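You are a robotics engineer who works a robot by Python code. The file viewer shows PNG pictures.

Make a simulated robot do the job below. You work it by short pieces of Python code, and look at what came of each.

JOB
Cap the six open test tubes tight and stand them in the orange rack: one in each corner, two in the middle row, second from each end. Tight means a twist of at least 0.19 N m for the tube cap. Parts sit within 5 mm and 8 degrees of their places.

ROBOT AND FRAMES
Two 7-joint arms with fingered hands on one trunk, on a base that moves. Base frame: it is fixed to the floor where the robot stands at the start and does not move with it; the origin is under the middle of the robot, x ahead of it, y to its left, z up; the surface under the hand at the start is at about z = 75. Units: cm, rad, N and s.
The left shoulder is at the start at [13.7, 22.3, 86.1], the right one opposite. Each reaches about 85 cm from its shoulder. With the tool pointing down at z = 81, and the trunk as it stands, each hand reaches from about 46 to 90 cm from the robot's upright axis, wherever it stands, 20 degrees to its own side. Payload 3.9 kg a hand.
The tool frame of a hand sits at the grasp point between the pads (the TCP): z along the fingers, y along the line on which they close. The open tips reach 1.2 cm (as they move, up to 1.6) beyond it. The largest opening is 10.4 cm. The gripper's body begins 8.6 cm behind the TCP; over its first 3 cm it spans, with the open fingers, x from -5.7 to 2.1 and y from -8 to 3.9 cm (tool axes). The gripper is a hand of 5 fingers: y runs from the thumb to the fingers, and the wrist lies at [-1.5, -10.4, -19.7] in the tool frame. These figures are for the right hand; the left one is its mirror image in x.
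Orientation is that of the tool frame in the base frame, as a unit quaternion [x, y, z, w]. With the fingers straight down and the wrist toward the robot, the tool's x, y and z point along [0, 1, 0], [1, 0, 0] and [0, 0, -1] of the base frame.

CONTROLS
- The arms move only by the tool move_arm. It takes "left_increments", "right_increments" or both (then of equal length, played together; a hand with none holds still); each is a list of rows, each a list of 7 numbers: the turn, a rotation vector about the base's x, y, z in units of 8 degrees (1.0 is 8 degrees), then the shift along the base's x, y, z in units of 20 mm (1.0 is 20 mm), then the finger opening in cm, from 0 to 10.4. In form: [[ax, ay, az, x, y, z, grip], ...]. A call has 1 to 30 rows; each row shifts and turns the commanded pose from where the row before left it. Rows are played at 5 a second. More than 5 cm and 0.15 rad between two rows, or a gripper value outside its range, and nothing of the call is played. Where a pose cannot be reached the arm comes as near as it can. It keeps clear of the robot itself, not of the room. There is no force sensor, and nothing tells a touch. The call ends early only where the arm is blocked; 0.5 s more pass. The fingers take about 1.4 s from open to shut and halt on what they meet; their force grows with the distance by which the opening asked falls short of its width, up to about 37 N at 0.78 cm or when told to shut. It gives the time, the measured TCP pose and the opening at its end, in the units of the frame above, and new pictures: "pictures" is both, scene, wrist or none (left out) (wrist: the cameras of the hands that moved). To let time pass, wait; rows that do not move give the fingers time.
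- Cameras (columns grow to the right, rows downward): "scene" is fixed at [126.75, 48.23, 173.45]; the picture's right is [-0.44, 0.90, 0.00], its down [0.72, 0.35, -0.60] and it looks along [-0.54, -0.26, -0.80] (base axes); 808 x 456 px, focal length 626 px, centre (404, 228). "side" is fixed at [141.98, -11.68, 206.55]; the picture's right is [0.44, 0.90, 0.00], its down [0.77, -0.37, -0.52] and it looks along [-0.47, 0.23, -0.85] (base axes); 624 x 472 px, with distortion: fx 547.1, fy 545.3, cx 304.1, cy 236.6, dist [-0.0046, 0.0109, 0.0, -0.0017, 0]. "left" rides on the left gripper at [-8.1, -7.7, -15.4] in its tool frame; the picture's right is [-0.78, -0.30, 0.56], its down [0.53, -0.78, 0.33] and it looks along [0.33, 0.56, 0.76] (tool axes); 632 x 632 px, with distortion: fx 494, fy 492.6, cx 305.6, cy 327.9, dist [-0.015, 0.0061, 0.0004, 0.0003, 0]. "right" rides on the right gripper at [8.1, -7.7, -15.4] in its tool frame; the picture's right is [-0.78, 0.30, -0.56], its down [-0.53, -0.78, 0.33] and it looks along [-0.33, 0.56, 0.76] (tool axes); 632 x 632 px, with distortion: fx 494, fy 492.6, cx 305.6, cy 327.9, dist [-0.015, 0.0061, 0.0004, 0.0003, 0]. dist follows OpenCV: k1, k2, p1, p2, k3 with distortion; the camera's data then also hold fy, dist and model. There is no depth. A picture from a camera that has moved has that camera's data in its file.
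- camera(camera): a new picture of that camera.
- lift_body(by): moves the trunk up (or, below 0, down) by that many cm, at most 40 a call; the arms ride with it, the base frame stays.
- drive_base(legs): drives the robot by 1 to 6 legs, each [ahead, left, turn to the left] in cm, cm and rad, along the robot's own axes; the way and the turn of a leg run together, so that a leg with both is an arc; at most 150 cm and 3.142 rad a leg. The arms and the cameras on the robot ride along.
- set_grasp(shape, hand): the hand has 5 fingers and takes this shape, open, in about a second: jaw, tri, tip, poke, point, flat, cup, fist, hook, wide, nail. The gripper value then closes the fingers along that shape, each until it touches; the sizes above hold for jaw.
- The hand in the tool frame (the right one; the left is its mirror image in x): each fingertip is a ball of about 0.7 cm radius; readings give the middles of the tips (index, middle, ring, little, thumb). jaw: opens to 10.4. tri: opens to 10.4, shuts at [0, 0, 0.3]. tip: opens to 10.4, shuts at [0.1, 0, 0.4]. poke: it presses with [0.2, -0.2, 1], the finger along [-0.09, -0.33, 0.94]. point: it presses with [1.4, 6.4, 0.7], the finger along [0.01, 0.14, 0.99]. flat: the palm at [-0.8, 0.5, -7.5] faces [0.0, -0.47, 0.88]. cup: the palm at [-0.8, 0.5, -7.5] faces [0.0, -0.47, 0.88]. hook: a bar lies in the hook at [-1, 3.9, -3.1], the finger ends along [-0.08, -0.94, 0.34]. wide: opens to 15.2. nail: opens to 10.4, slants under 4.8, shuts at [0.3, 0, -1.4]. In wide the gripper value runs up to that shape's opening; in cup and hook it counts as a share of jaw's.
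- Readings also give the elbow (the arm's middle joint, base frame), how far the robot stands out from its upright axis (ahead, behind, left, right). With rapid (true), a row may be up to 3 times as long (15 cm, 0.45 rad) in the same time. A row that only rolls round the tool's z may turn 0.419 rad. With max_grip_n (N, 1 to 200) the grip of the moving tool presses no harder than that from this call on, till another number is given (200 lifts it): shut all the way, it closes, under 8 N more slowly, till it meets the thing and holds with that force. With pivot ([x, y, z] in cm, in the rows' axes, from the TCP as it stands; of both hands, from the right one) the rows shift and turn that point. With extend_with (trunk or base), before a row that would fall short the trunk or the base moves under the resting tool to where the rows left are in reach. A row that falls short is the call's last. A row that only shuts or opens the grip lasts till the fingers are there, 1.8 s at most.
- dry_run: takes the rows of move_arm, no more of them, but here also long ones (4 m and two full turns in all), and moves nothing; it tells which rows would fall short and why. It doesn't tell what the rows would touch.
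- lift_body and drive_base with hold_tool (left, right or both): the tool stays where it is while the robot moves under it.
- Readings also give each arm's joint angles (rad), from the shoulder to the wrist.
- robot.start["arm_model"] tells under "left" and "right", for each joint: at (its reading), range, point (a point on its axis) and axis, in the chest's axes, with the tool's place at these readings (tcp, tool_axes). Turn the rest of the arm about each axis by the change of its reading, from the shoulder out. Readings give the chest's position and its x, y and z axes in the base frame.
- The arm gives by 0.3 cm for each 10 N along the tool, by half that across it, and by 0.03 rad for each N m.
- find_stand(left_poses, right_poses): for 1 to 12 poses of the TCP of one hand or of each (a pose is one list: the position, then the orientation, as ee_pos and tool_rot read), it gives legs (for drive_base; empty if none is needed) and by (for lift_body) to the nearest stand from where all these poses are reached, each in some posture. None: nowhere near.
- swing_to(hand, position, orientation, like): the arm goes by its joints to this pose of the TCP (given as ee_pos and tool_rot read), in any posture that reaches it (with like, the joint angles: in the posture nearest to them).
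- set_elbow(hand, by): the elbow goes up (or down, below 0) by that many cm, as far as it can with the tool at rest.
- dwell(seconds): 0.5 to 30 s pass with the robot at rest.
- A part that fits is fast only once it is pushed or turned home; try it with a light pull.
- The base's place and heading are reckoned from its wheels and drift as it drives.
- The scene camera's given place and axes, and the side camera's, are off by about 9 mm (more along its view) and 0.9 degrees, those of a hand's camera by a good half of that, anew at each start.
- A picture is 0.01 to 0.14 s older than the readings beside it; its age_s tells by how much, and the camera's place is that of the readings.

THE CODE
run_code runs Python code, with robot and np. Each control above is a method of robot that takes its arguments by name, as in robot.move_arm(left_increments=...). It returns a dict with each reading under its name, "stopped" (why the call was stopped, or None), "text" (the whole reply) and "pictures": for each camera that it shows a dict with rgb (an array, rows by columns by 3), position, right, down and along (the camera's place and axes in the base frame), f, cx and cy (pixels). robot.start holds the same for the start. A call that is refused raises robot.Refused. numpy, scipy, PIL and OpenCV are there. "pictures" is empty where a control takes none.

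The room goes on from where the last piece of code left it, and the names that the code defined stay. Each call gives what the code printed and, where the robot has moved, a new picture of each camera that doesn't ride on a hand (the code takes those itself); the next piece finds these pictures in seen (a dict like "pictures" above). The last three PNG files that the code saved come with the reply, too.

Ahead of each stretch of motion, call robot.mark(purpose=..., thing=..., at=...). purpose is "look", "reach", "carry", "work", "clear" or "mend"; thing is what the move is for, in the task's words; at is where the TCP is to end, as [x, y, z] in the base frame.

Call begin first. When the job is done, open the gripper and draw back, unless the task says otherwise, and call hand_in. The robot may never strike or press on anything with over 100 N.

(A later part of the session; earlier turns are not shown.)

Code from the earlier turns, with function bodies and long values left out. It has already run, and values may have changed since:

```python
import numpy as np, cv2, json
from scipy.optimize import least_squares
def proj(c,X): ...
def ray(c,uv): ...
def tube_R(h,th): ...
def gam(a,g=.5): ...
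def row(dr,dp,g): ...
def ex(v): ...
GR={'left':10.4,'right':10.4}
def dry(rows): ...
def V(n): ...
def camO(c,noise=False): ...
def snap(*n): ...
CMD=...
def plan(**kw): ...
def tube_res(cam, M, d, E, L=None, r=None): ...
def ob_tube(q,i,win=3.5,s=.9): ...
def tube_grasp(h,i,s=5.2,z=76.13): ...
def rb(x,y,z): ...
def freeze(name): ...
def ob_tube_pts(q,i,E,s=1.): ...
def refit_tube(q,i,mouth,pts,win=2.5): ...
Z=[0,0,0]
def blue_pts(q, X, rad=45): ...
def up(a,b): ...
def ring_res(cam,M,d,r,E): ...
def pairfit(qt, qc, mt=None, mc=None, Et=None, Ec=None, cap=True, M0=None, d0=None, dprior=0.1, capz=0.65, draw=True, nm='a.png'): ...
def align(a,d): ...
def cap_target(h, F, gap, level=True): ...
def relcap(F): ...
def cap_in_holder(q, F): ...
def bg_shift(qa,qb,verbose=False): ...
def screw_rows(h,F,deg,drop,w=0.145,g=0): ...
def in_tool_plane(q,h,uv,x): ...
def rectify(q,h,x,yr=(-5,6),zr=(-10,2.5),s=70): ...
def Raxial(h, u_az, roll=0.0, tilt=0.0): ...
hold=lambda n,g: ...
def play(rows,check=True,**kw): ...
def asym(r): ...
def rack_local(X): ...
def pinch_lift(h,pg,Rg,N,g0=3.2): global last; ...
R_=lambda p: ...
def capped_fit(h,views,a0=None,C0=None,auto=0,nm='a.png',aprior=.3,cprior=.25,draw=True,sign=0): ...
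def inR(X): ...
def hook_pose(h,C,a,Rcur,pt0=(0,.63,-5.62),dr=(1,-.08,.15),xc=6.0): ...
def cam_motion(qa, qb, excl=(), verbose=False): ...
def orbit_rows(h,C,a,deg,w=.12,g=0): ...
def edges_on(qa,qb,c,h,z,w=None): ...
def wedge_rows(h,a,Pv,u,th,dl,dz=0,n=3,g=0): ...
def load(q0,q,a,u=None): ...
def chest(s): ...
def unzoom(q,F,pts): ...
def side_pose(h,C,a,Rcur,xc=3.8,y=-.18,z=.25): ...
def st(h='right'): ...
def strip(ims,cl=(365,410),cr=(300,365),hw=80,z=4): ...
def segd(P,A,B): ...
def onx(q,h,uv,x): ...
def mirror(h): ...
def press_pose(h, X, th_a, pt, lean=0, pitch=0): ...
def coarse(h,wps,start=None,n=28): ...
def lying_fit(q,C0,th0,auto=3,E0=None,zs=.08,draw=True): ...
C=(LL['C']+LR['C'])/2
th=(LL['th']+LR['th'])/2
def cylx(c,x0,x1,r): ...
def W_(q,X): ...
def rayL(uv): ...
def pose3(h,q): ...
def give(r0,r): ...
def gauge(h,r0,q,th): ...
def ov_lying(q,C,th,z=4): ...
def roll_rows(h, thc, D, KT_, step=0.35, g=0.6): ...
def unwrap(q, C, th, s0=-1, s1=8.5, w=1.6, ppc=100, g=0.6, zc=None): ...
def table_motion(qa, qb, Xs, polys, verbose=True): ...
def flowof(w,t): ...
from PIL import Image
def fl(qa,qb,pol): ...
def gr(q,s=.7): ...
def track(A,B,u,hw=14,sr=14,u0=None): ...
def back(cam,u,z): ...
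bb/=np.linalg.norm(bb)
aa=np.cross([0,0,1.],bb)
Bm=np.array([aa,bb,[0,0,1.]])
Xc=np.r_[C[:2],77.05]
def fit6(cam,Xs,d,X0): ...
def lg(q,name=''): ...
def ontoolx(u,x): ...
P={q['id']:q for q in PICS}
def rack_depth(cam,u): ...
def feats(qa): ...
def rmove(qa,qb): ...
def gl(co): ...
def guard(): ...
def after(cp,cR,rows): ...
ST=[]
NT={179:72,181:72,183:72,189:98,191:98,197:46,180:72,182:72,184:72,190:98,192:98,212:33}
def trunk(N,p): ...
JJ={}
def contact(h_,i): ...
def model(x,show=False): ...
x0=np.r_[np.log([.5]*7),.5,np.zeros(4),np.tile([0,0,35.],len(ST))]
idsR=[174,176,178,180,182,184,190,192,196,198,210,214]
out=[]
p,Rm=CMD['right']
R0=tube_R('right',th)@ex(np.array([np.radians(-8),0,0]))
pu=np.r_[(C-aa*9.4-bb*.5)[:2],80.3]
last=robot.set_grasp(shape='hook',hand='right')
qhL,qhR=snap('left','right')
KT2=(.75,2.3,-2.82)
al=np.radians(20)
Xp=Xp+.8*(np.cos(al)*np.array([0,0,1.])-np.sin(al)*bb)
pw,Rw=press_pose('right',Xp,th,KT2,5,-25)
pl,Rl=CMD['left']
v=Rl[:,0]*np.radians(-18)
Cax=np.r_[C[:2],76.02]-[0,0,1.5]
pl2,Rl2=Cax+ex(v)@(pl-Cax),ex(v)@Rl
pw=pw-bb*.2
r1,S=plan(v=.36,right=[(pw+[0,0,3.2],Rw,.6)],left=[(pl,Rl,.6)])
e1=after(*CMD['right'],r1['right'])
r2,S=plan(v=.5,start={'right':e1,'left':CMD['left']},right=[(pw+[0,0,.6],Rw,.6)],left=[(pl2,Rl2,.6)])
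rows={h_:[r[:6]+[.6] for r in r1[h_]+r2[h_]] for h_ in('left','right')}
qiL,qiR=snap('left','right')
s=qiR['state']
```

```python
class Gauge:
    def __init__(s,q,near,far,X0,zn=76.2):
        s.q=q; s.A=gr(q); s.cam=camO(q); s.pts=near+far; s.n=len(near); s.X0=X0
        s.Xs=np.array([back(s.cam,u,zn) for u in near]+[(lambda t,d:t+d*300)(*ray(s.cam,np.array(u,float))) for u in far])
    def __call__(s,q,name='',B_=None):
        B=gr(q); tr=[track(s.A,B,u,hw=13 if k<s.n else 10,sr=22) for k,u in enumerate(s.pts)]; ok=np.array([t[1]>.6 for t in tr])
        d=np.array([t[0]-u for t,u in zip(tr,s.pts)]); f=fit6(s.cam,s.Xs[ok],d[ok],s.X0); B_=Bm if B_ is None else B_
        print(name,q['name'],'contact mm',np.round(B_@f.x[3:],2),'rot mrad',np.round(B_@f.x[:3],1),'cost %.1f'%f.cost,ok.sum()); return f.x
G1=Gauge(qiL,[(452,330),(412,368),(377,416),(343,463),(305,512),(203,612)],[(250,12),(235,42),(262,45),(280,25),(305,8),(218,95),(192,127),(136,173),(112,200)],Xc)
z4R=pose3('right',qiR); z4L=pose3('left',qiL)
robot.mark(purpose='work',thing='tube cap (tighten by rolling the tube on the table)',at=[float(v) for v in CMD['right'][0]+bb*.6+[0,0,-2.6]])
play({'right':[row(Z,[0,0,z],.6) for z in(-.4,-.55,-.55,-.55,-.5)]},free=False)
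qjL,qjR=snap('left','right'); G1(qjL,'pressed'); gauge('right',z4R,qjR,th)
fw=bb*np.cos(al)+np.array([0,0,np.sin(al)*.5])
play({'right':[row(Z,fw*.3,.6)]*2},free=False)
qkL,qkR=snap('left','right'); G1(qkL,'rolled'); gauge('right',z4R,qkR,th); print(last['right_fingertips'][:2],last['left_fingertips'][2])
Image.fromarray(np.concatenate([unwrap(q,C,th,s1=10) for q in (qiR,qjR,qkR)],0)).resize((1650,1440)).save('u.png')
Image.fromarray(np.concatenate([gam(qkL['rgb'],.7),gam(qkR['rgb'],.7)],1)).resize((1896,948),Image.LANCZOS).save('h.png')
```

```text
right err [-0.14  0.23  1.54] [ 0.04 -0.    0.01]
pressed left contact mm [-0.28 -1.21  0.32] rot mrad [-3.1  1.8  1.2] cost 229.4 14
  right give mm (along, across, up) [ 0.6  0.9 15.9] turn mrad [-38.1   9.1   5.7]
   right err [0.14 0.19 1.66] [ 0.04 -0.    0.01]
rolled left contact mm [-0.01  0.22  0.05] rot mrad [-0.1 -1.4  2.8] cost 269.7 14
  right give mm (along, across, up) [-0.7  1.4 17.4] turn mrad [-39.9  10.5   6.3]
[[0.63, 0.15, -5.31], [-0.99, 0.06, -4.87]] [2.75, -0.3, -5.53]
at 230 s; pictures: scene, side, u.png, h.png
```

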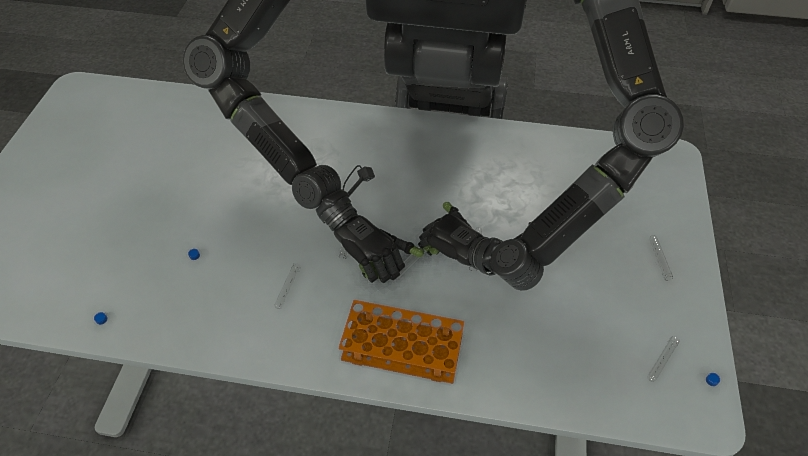

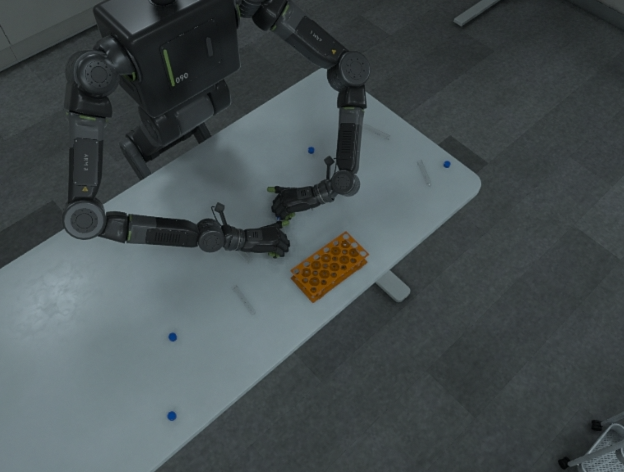

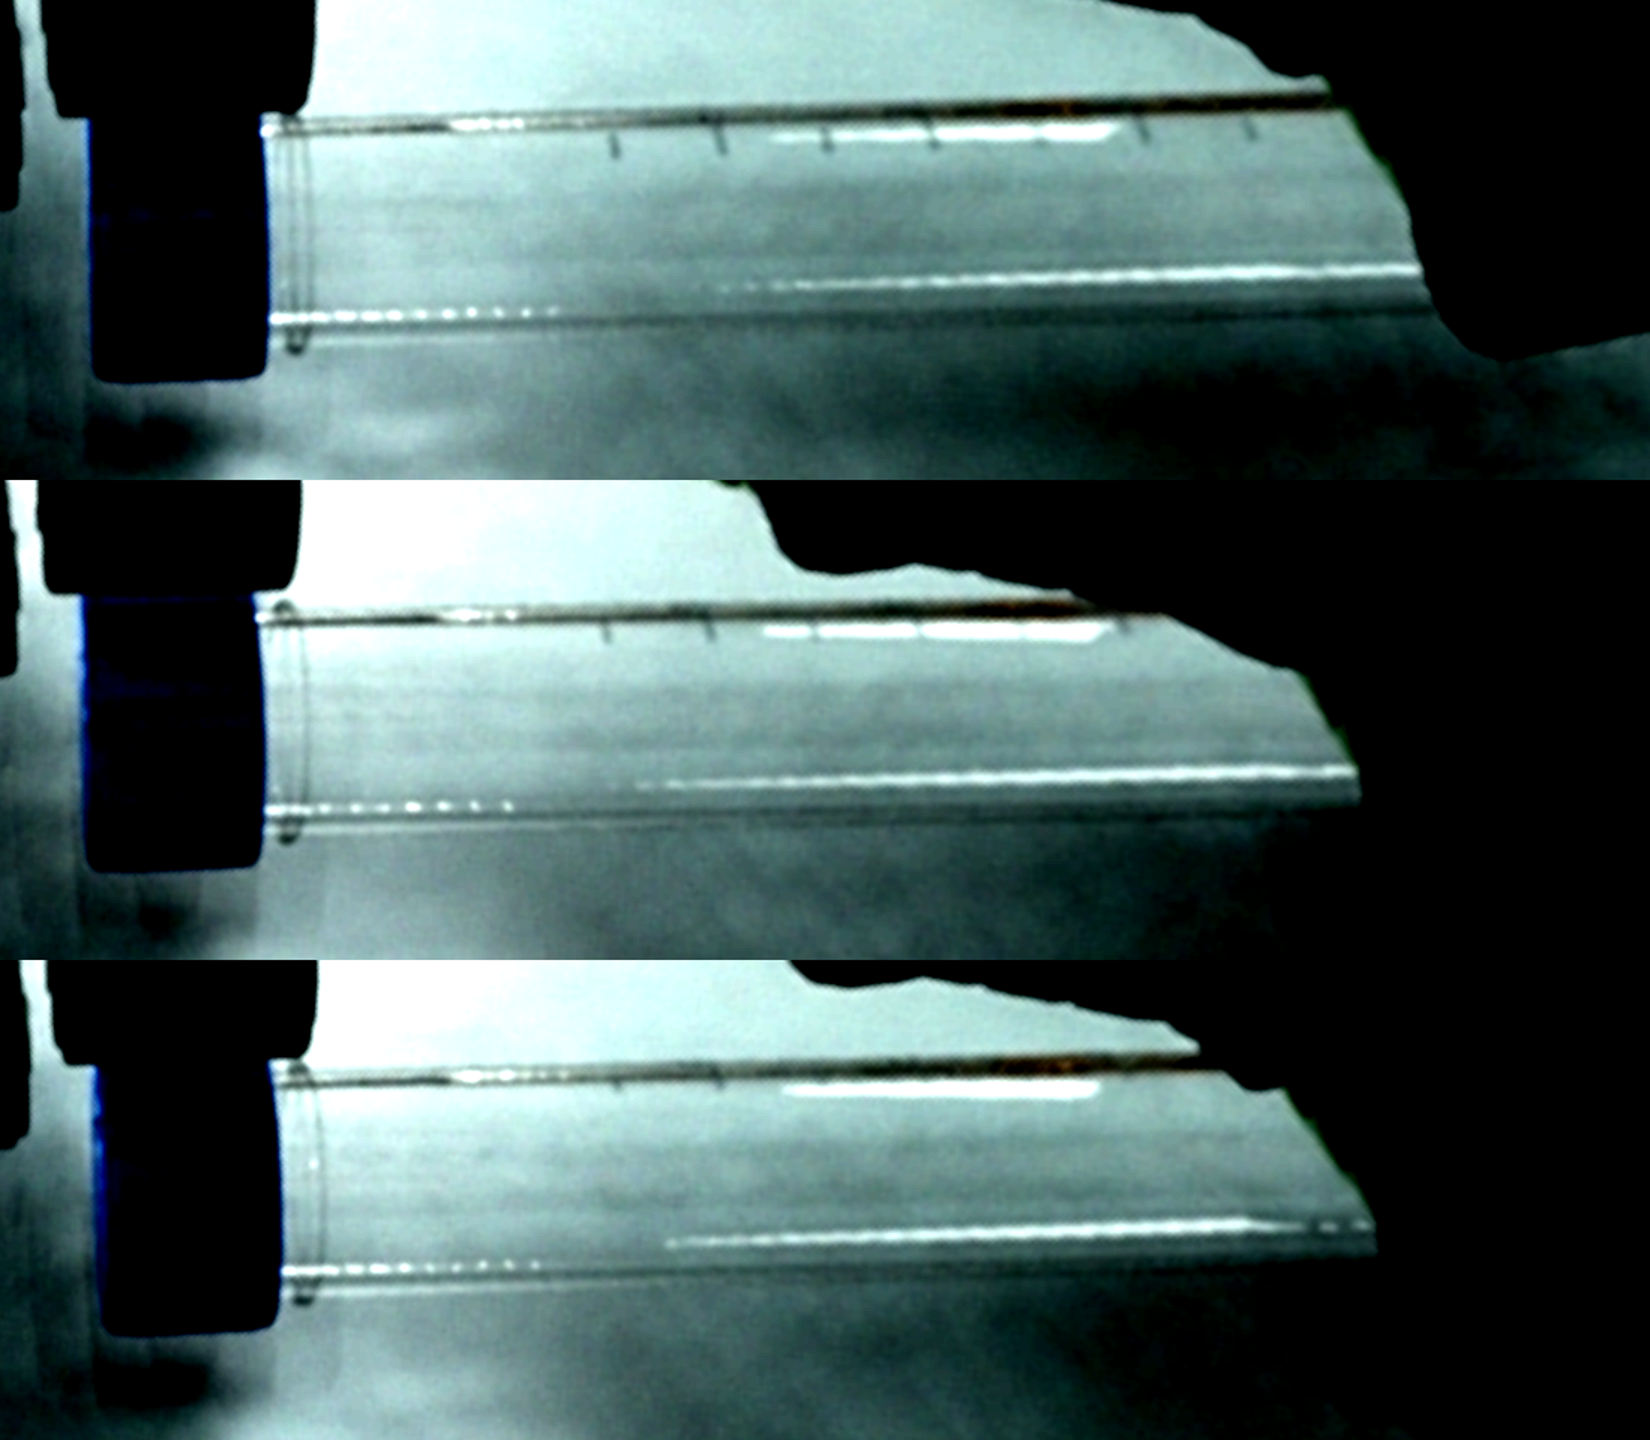

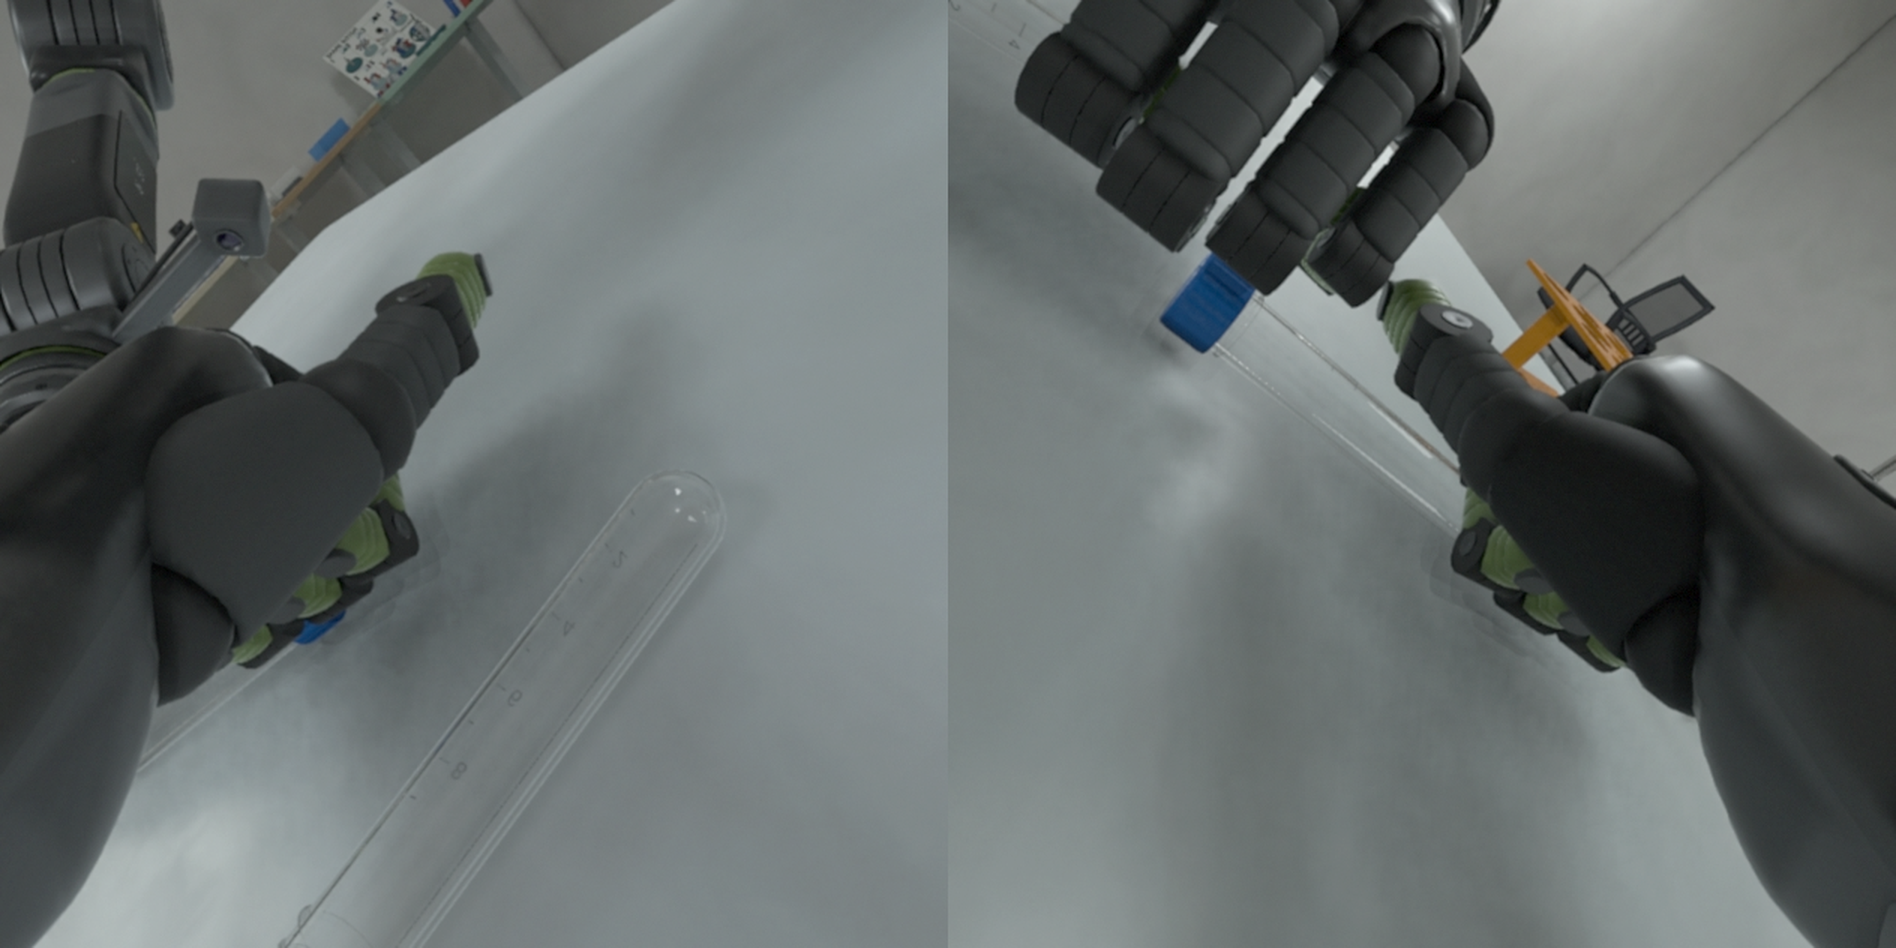

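```python
G1=Gauge(qiL,[(452,330),(412,368),(377,416),(343,463),(305,512),(203,612)],[(250,12),(235,42),(262,45),(280,25),(305,8),(218,95),(245,100)],Xc)
G1(qjL); G1(qkL)
def unw2(q,s0=-1,s1=10): return unwrap(q,C,th,s0=s0,s1=s1)
for q in (qhL,qiL,qjL,qkL): 
    v=camO(q)['position']-(C-aa*3); print(np.degrees(np.arctan2(v@bb,v[2])))
ims=[unwrap(q,C,th,s0=-1.5,s1=9.5,w=1.3) for q in (qhL,qiL,qjL,qkL)]
Image.fromarray(np.concatenate(ims,0)).resize((1650,1560)).save('u.png')
for q in (qiR,qjR,qkR):
    p,Rm=q['tool']
    for b_ in(.3,.6): print(np.round(Rm.T@(np.r_[(C-aa*8.2+bb*b_)[:2],75.87]-p),2),end=' ')
    print()
for q in (P[179],P[197],qiL,qjL,qkL):
    p,Rm=q['tool']; print(np.round(Rm.T@(np.r_[(C+bb*(.3 if q['id']>200 else 0))[:2],76.02]-p),2))
Image.fromarray(cv2.resize(gam(qkR['rgb'],.5)[40:260,30:330],None,fx=6,fy=6,interpolation=cv2.INTER_CUBIC)).save('h.png')
```

```text
left contact mm [-0.27 -1.22  0.39] rot mrad [-3.1  0.6  1.2] cost 14.6 13
 left contact mm [-0.01  0.22  0.11] rot mrad [-0.1 -2.2  2.8] cost 2.5 13
46.20385697794072
64.93097451101308
64.30511086833619
64.88485482007889
[ 0.83  2.21 -1.52] [ 0.83  2.48 -1.39] 
[ 0.67  2.61 -2.18] [ 0.67  2.88 -2.05] 
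[ 0.88  1.98 -2.22] [ 0.88  2.25 -2.08] 
[ 2.91  1.57 -1.93]
[ 2.88  1.5  -2.05]
[ 2.72  1.68 -1.97]
[ 2.68  1.53 -1.96]
[ 2.72  1.66 -1.96]
at 230 s; pictures: u.png, h.png
```

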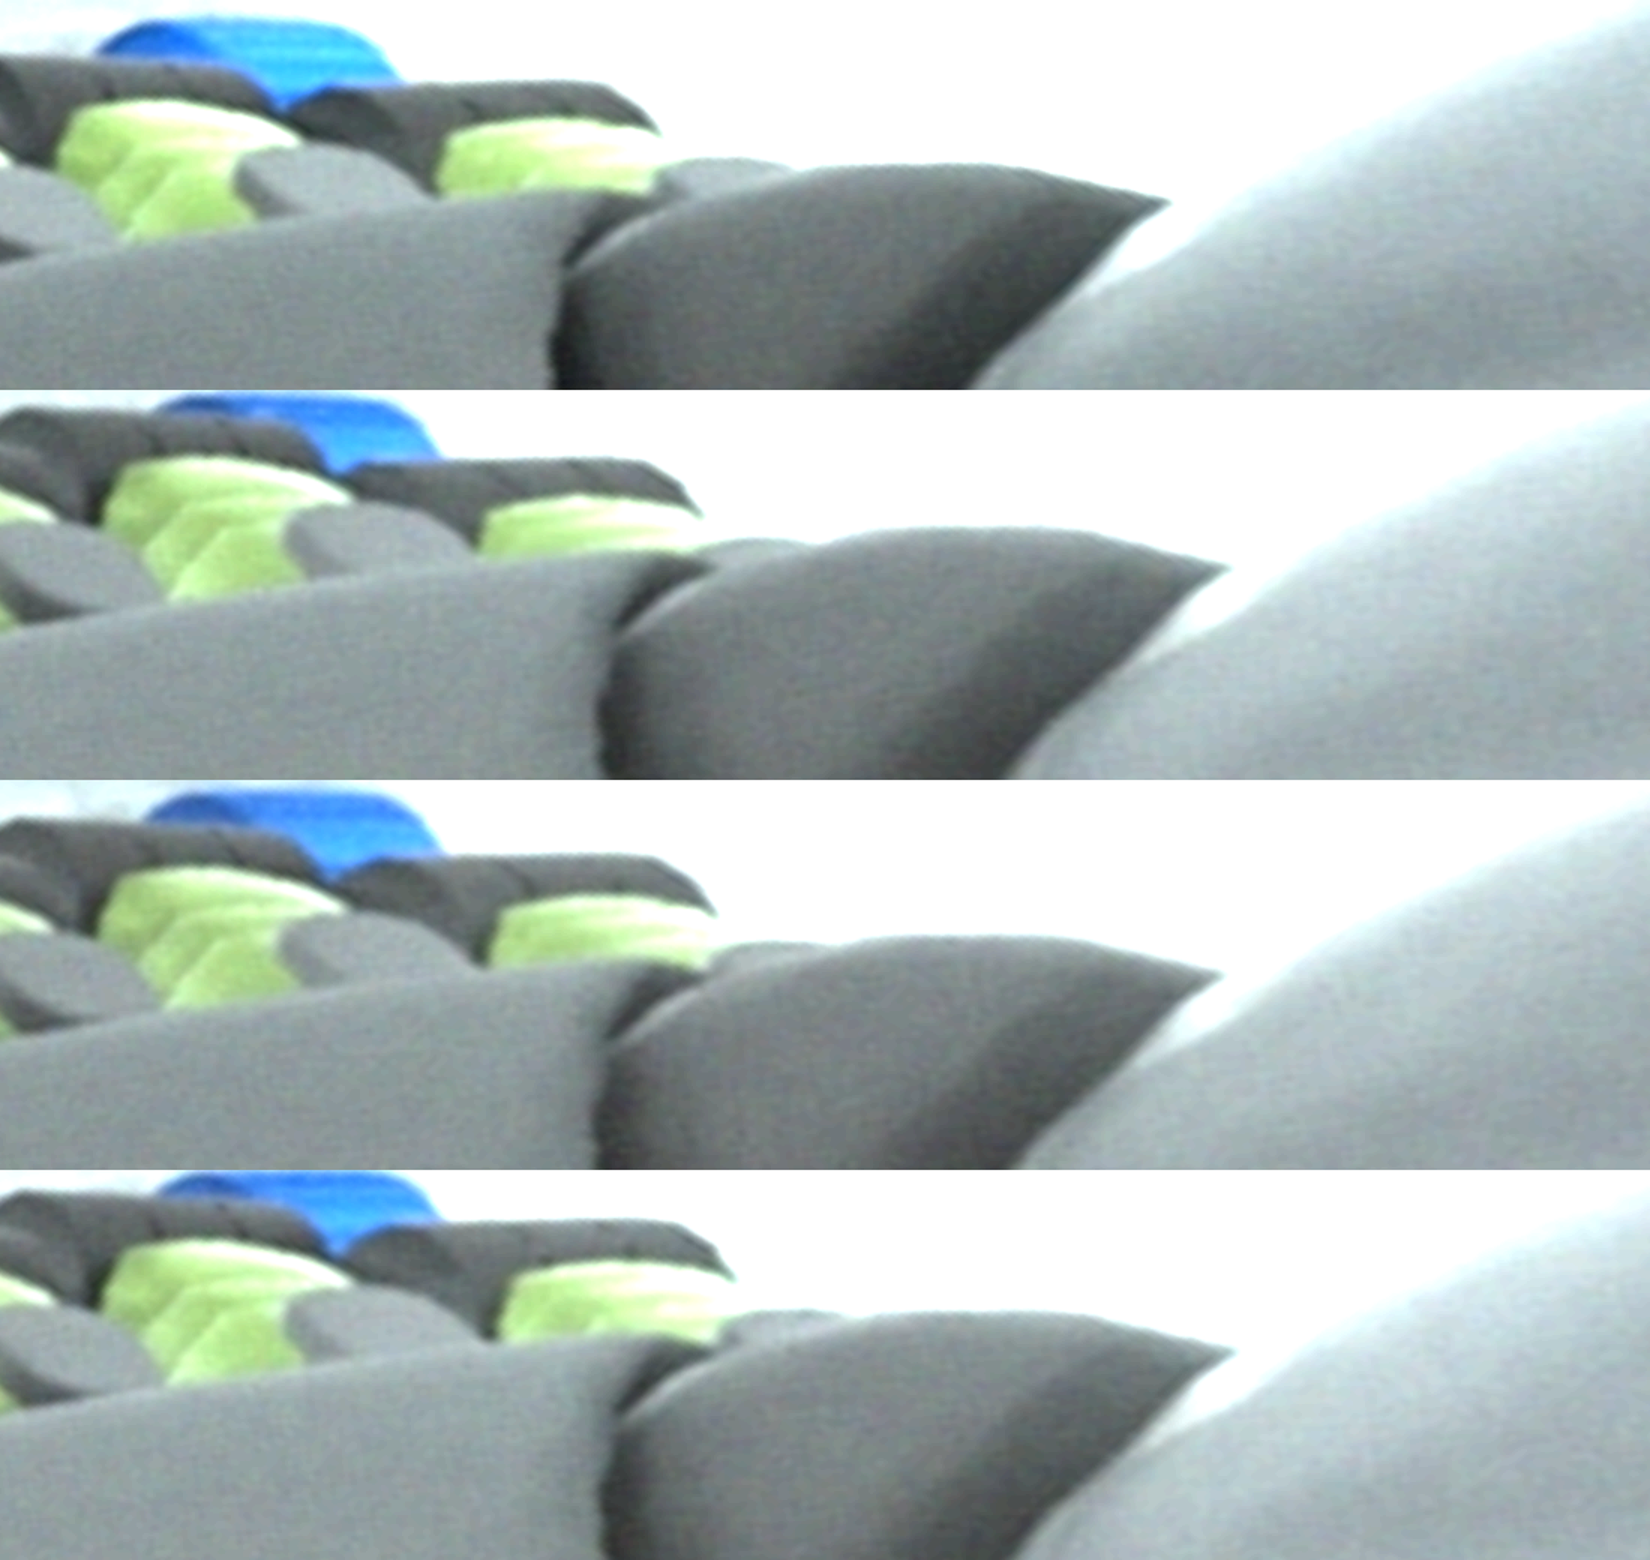

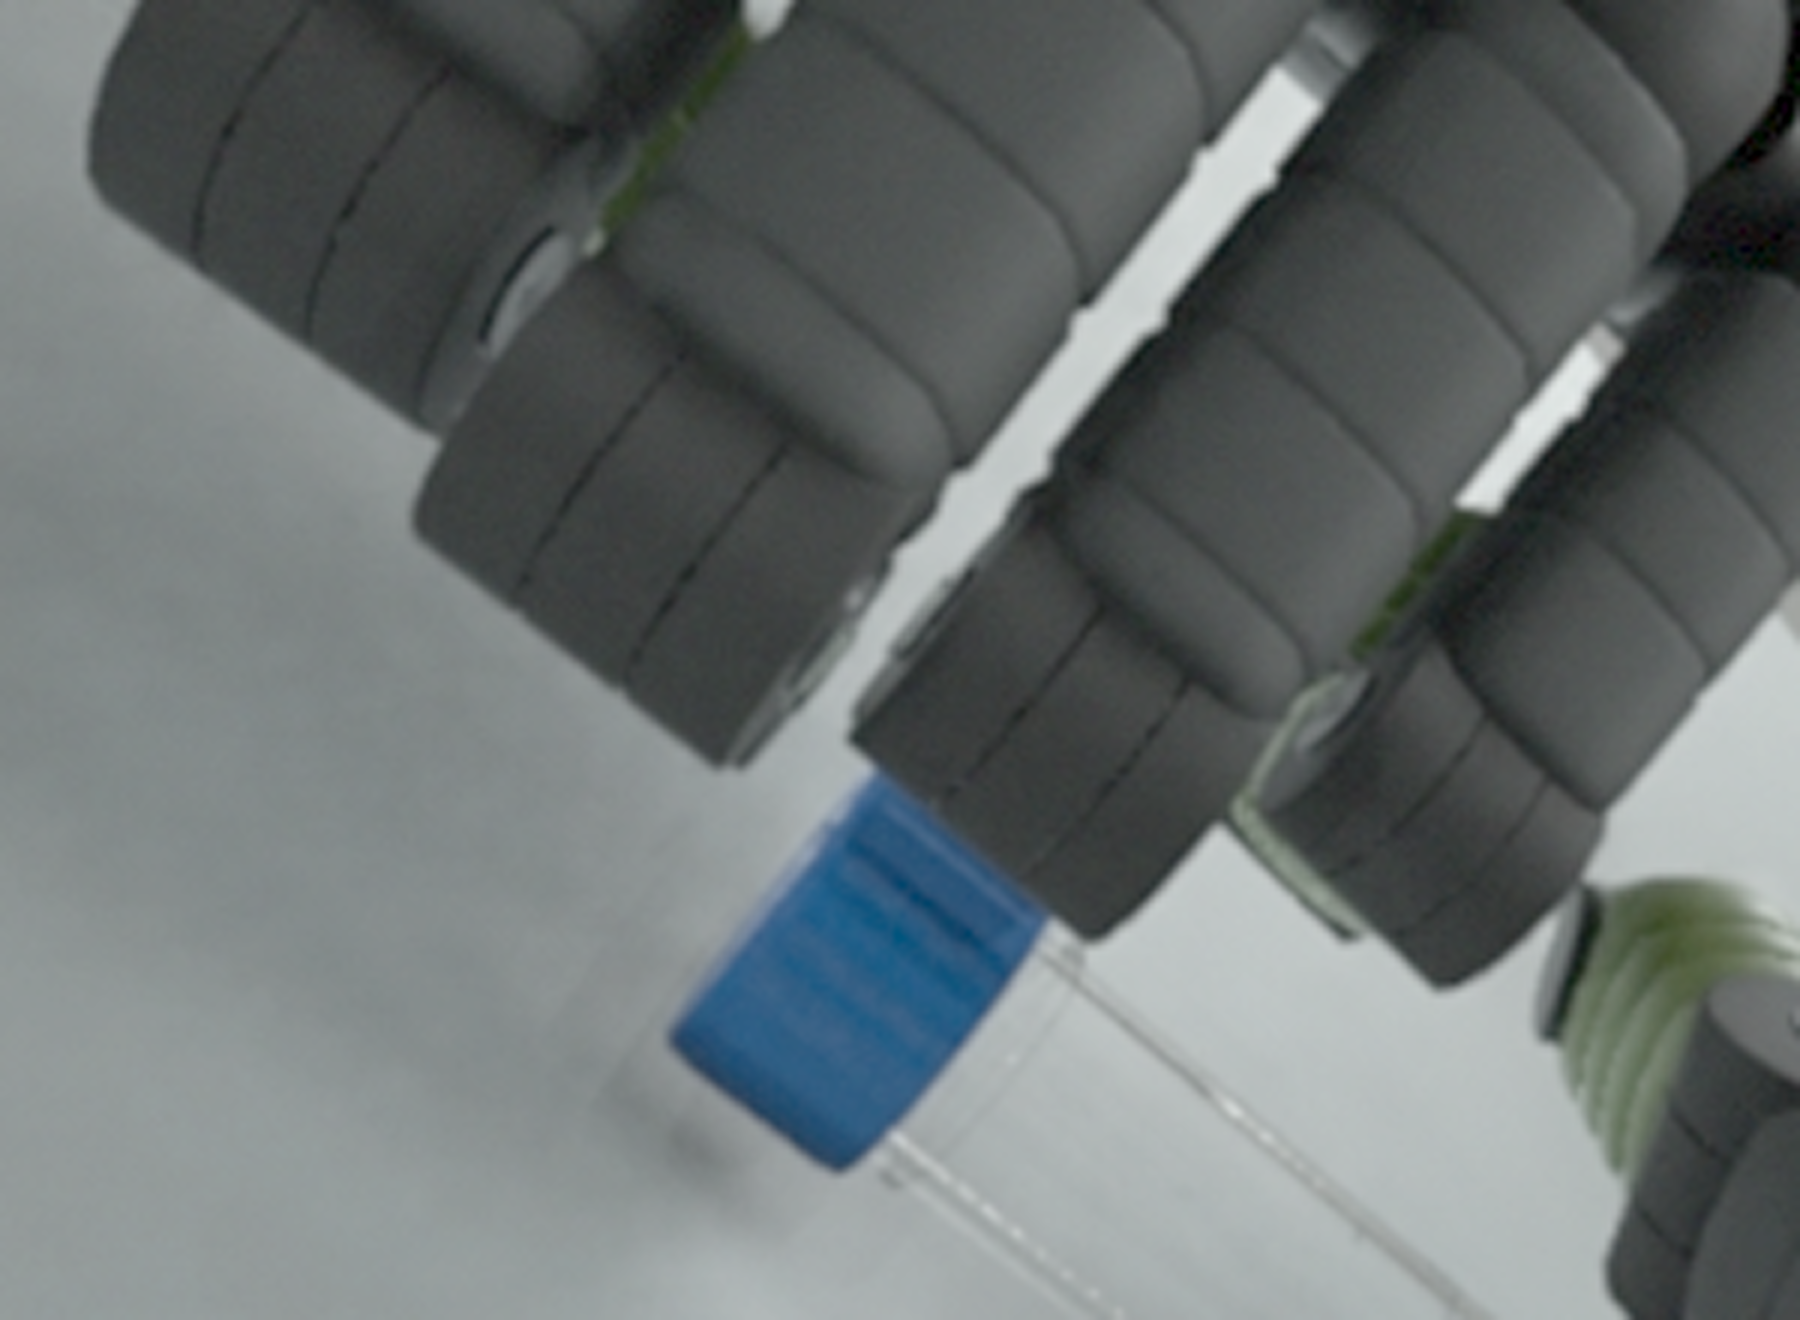

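```python
play({'right':[row(Z,fw*.3,.6)]*2},free=False)
qlL,qlR=snap('left','right'); G1(qlL,'rolled 2'); gauge('right',z4R,qlR,th); gauge('left',z4L,qlL,th); print(last['right_fingertips'][:2],last['left_fingertips'][2],last['chest position'])
p,Rm=qlR['tool']; print(np.round(Rm.T@(np.r_[(C-aa*8.2+bb*.7)[:2],75.87]-p),2))
Image.fromarray(np.concatenate([unwrap(q,C,th,s1=10) for q in (qjR,qkR,qlR)],0)).resize((1650,1440)).save('u.png')
Image.fromarray(np.concatenate([cv2.resize(gam(q['rgb'],.5)[150:270,120:260],None,fx=4.5,fy=4.5,interpolation=cv2.INTER_CUBIC) for q in (qjR,qkR,qlR)],1)).save('h.png')
```

```text
right err [-0.06  0.11  1.58] [ 0.04 -0.    0.01]
rolled 2 left contact mm [-0.2   1.37 -0.16] rot mrad [2.9 0.1 7.4] cost 264.2 13
  right give mm (along, across, up) [ 0.5  0.1 16.3] turn mrad [-39.4   9.6   7.7]
  left give mm (along, across, up) [-1.1  1.7 -0.4] turn mrad [ 4.2 -0.2  7.6]
[[0.86, 0.17, -5.35], [-0.99, 0.06, -4.87]] [2.71, -0.23, -5.49] [26.78, 9.66, 120.88]
[ 0.7   1.96 -2.29]
at 231 s; pictures: scene, side, u.png, h.png
```

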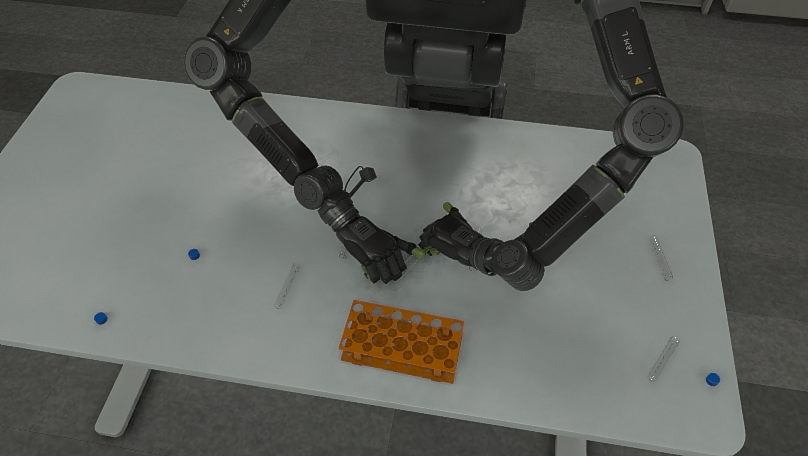

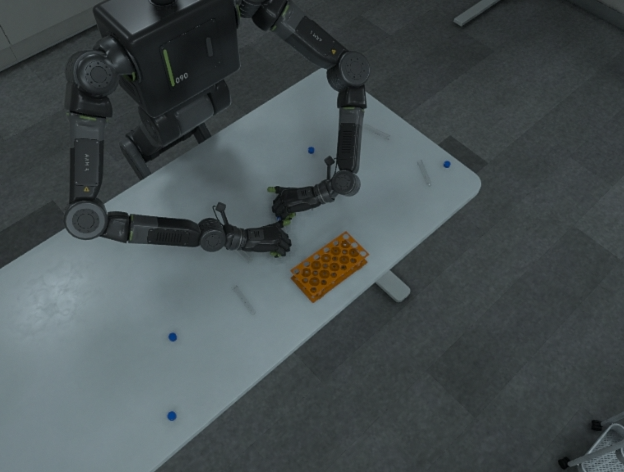

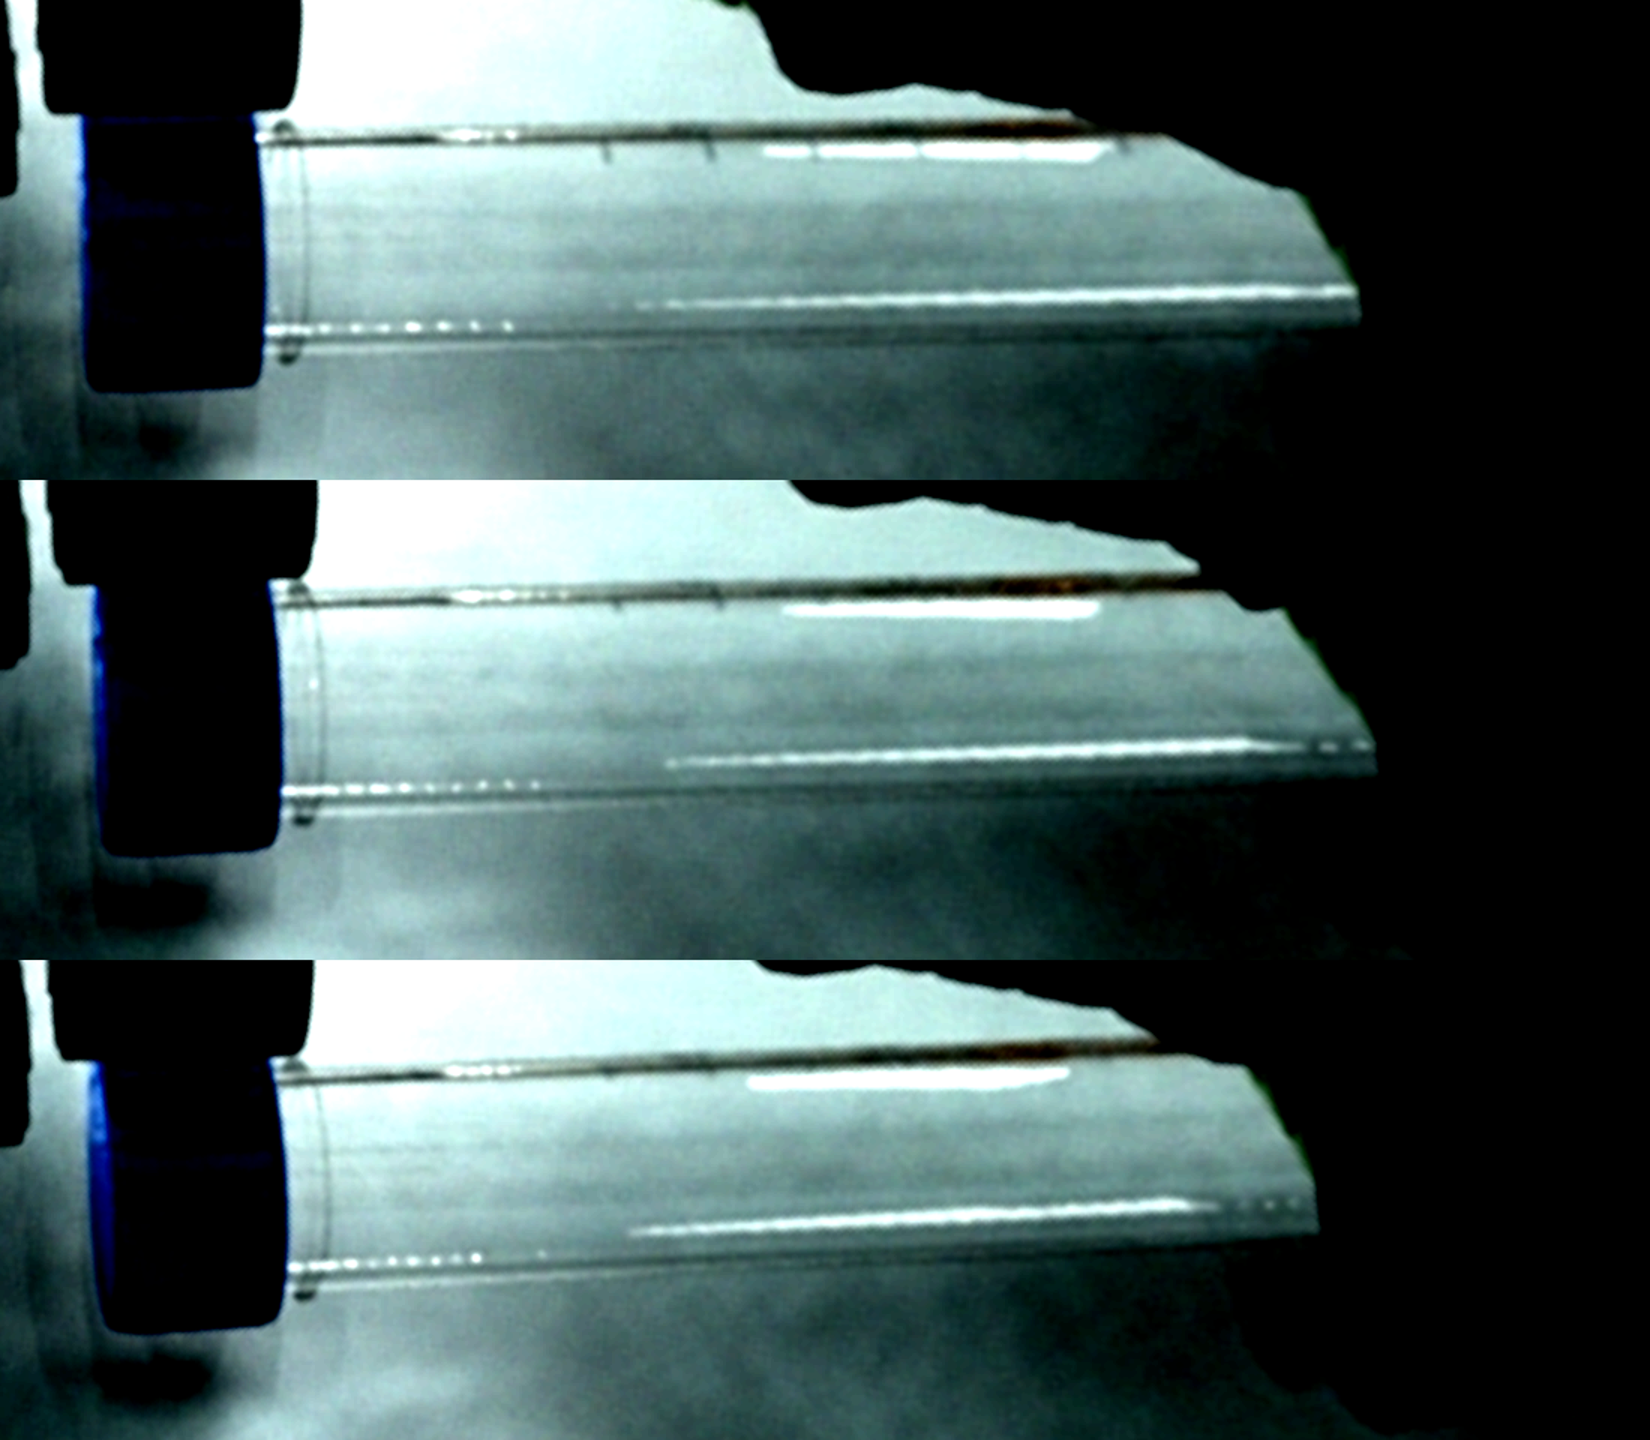

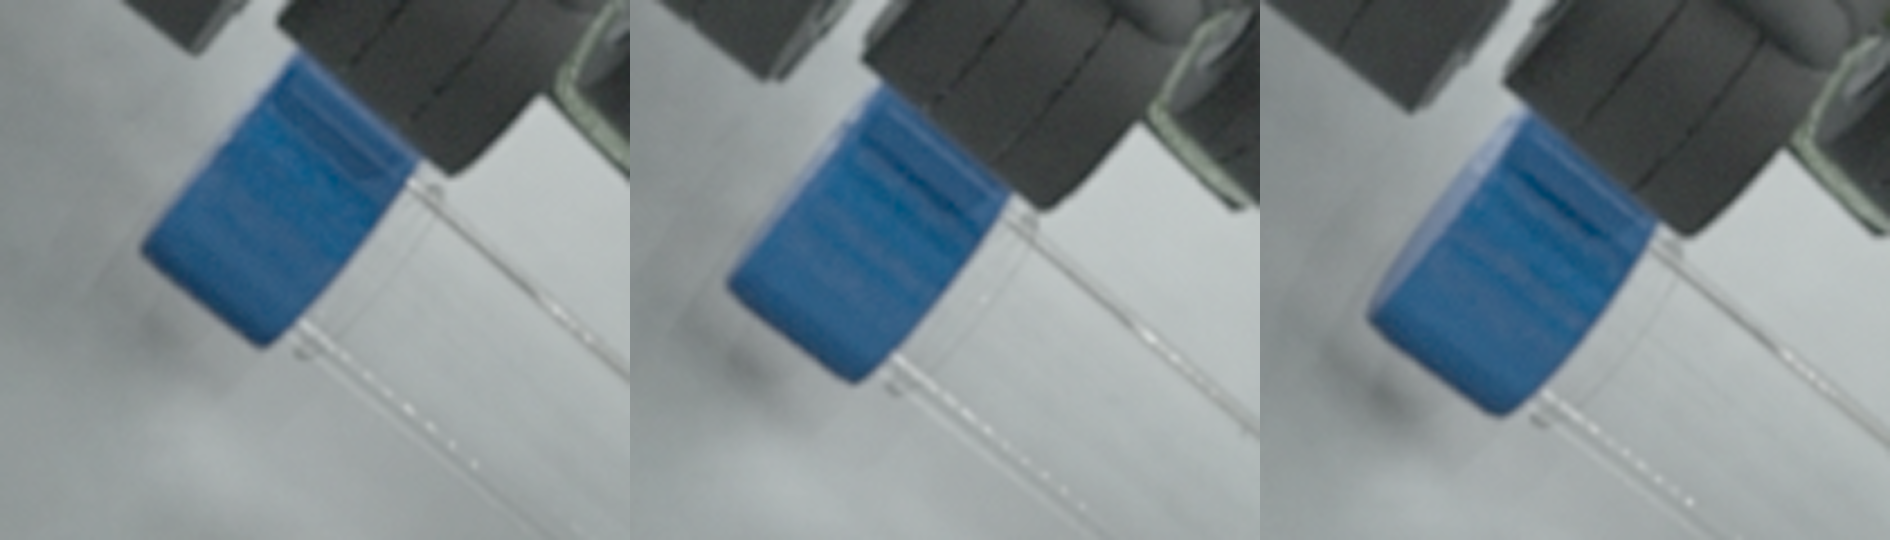

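```python
def model(x,show=False,kap0=0.,skap=.1,mode=0,sF=2.5):
    Kc=np.exp(x[:7]); kap=x[7]; offs={'left':x[8:10],'right':x[10:12]}; r=[(x[:7]-np.log([.5,.5,.5,.5,1,1,1]))/1.5,[(kap-kap0)/skap],x[8:12]/.15]; Fb={}
    for k,(h_,i,g_) in enumerate(ST):
        F=Bm.T@x[12+3*k:15+3*k]; o=offs[h_] if i!=212 else np.zeros(2); rr=(contact(h_,i)+aa*o[0]+bb*o[1]+[0,0,.97 if h_=='left' else .8])/100
        W=np.r_[F,np.cross(rr,F)]; Rt=P[i]['tool'][1]; z=Rt[:,2]; J=JJ[i]
        if mode in(1,3): z=Rt@[0,.6,.8]
        cen=Rt@(np.array([0,0,-.03]) if mode==2 else np.array([-.015*mirror(h_)[0],-.071,-.153]) if mode==3 else np.zeros(3))
        w=30*(W[3:]-np.cross(cen,F)); y=np.r_[.15*F+.15*z*(z@F)-np.cross(w,cen),w]+J@(Kc*(J.T@W))+kap*trunk(NT[i],P[i]['tool'][0])
        e=np.r_[Bm@(y-g_)[:3],Bm@(y-g_)[3:]]; r.append(e/([.25,.25,.3,.7,2.5,.7] if h_=='left' else [.6,.6,.5,1.3,2,1.5])); Fb[i]=x[13+3*k]
        if i in(179,180,197): r.append([x[13+3*k]/sF])
        if i==212: r.append([x[13+3*k]/5])
        if show: print(h_,i,'F',np.round(x[12+3*k:15+3*k],1),'res',np.round(e,1))
    for i in(181,183,189,191): r.append([((Fb[i]-Fb[179])*1.94+(Fb[i+1]-Fb[180])*1.6)/6])
    return np.concatenate(r)
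for kw in [dict(),dict(skap=.01),dict(mode=1,skap=.01),dict(mode=2,skap=.01),dict(mode=3,skap=.01)]:
    s=least_squares(lambda x:model(x,**kw),x0); print(kw,'cost %.1f'%s.cost,'K',np.round(1000/np.exp(s.x[:7])),'kappa %.2f'%s.x[7],s.x[8:12])
    if kw.get('mode',0)==0 and kw: model(s.x,True,**kw)
    else: print(np.round(s.x[12:].reshape(-1,3)[[0,2,4,5,6,9,11]],1).tolist())
```

```text
{} cost 67.7 K [3842. 1472.  623. 1126.  579. 1540. 1042.] kappa 0.50 [-0.16  0.44 -0.05  0.16]
[[2.1, 0.3, 17.9], [2.5, 4.1, 19.3], [3.9, 5.5, 27.4], [7.3, 0.8, 29.7], [-1.1, -4.1, 19.9], [-1.4, -10.3, 29.5], [3.3, -4.5, 20.7]]
{'skap': 0.01} cost 91.9 K [9811.  311.  866. 1785.  498. 2634.  978.] kappa 0.01 [ 0.05  0.88 -0.31  0.06]
left 179 F [ 5.3  1.3 23.5] res [ 0.2 -0.2 -0.6  3.3  1.  -0.1]
left 181 F [ 5.4  2.9 24.4] res [ 0.2 -0.1 -0.6  3.1  2.   0.1]
left 183 F [ 4.5  3.4 25.4] res [-0.1  0.4 -0.2  2.   1.8 -1.4]
left 189 F [ 9.3  3.1 36. ] res [-0.1  0.1  0.1 -1.  -2.5 -0.1]
left 191 F [ 5.7  4.6 35.1] res [-0.2  0.3  0.2 -0.7 -0.3 -0.9]
left 197 F [ 8.3  1.6 35. ] res [-0.1 -0.2  0.2 -2.5 -4.2  1. ]
right 180 F [-1.1 -4.9 25.4] res [-0.2  0.5 -0.8 -1.7  2.1 -0.2]
right 182 F [-0.7 -8.6 28.8] res [-1.4  0.2  0.1  0.5  0.5  3.9]
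right 184 F [  2.6 -11.3  28.8] res [ 0.2  0.1 -0.   0.2  1.5 -0.7]
right 190 F [  0.8 -11.   38.2] res [ 0.3  0.3 -0.5 -1.   2.7 -1.4]
right 192 F [  0.8 -10.5  38.8] res [-0.8 -0.3  0.6  1.9 -2.7  3.5]
right 212 F [ 2.5 -5.  25.5] res [-0.2  0.  -0.   0.  -0.9  1.1]
{'mode': 1, 'skap': 0.01} cost 121.0 K [ 690.  248. 1901. 2054.  140. 7051.   25.] kappa 0.01 [ 0.44  1.24 -0.08 -0.02]
[[8.5, -0.3, 23.0], [10.6, 0.8, 25.8], [14.5, 0.8, 35.7], [14.5, -1.1, 34.8], [1.9, -5.8, 23.0], [4.9, -11.3, 34.9], [4.1, -2.0, 21.1]]
{'mode': 2, 'skap': 0.01} cost 94.0 K [11696.  4599.  1412.   911.   615.  2143.  2070.] kappa 0.01 [-0.29  1.02 -0.22  0.49]
[[2.1, 1.7, 24.5], [3.6, 6.4, 27.5], [3.8, 7.3, 37.7], [4.2, 1.2, 36.3], [-3.5, -3.8, 26.8], [-5.4, -11.6, 41.8], [1.8, 0.7, 26.5]]
{'mode': 3, 'skap': 0.01} cost 204.8 K [  71.    1.  128.    0. 1619.    9.    7.] kappa 0.02 [-0.04 -0.08  0.07  0.  ]
[[-0.5, 0.4, 1.6], [-0.6, 0.5, 1.8], [-0.9, 0.7, 2.4], [-0.8, 0.6, 2.2], [-0.7, 0.4, 1.5], [-0.8, 0.4, 2.1], [-0.2, 0.1, 1.4]]
at 231 s; pictures: none, as the robot has not moved
```

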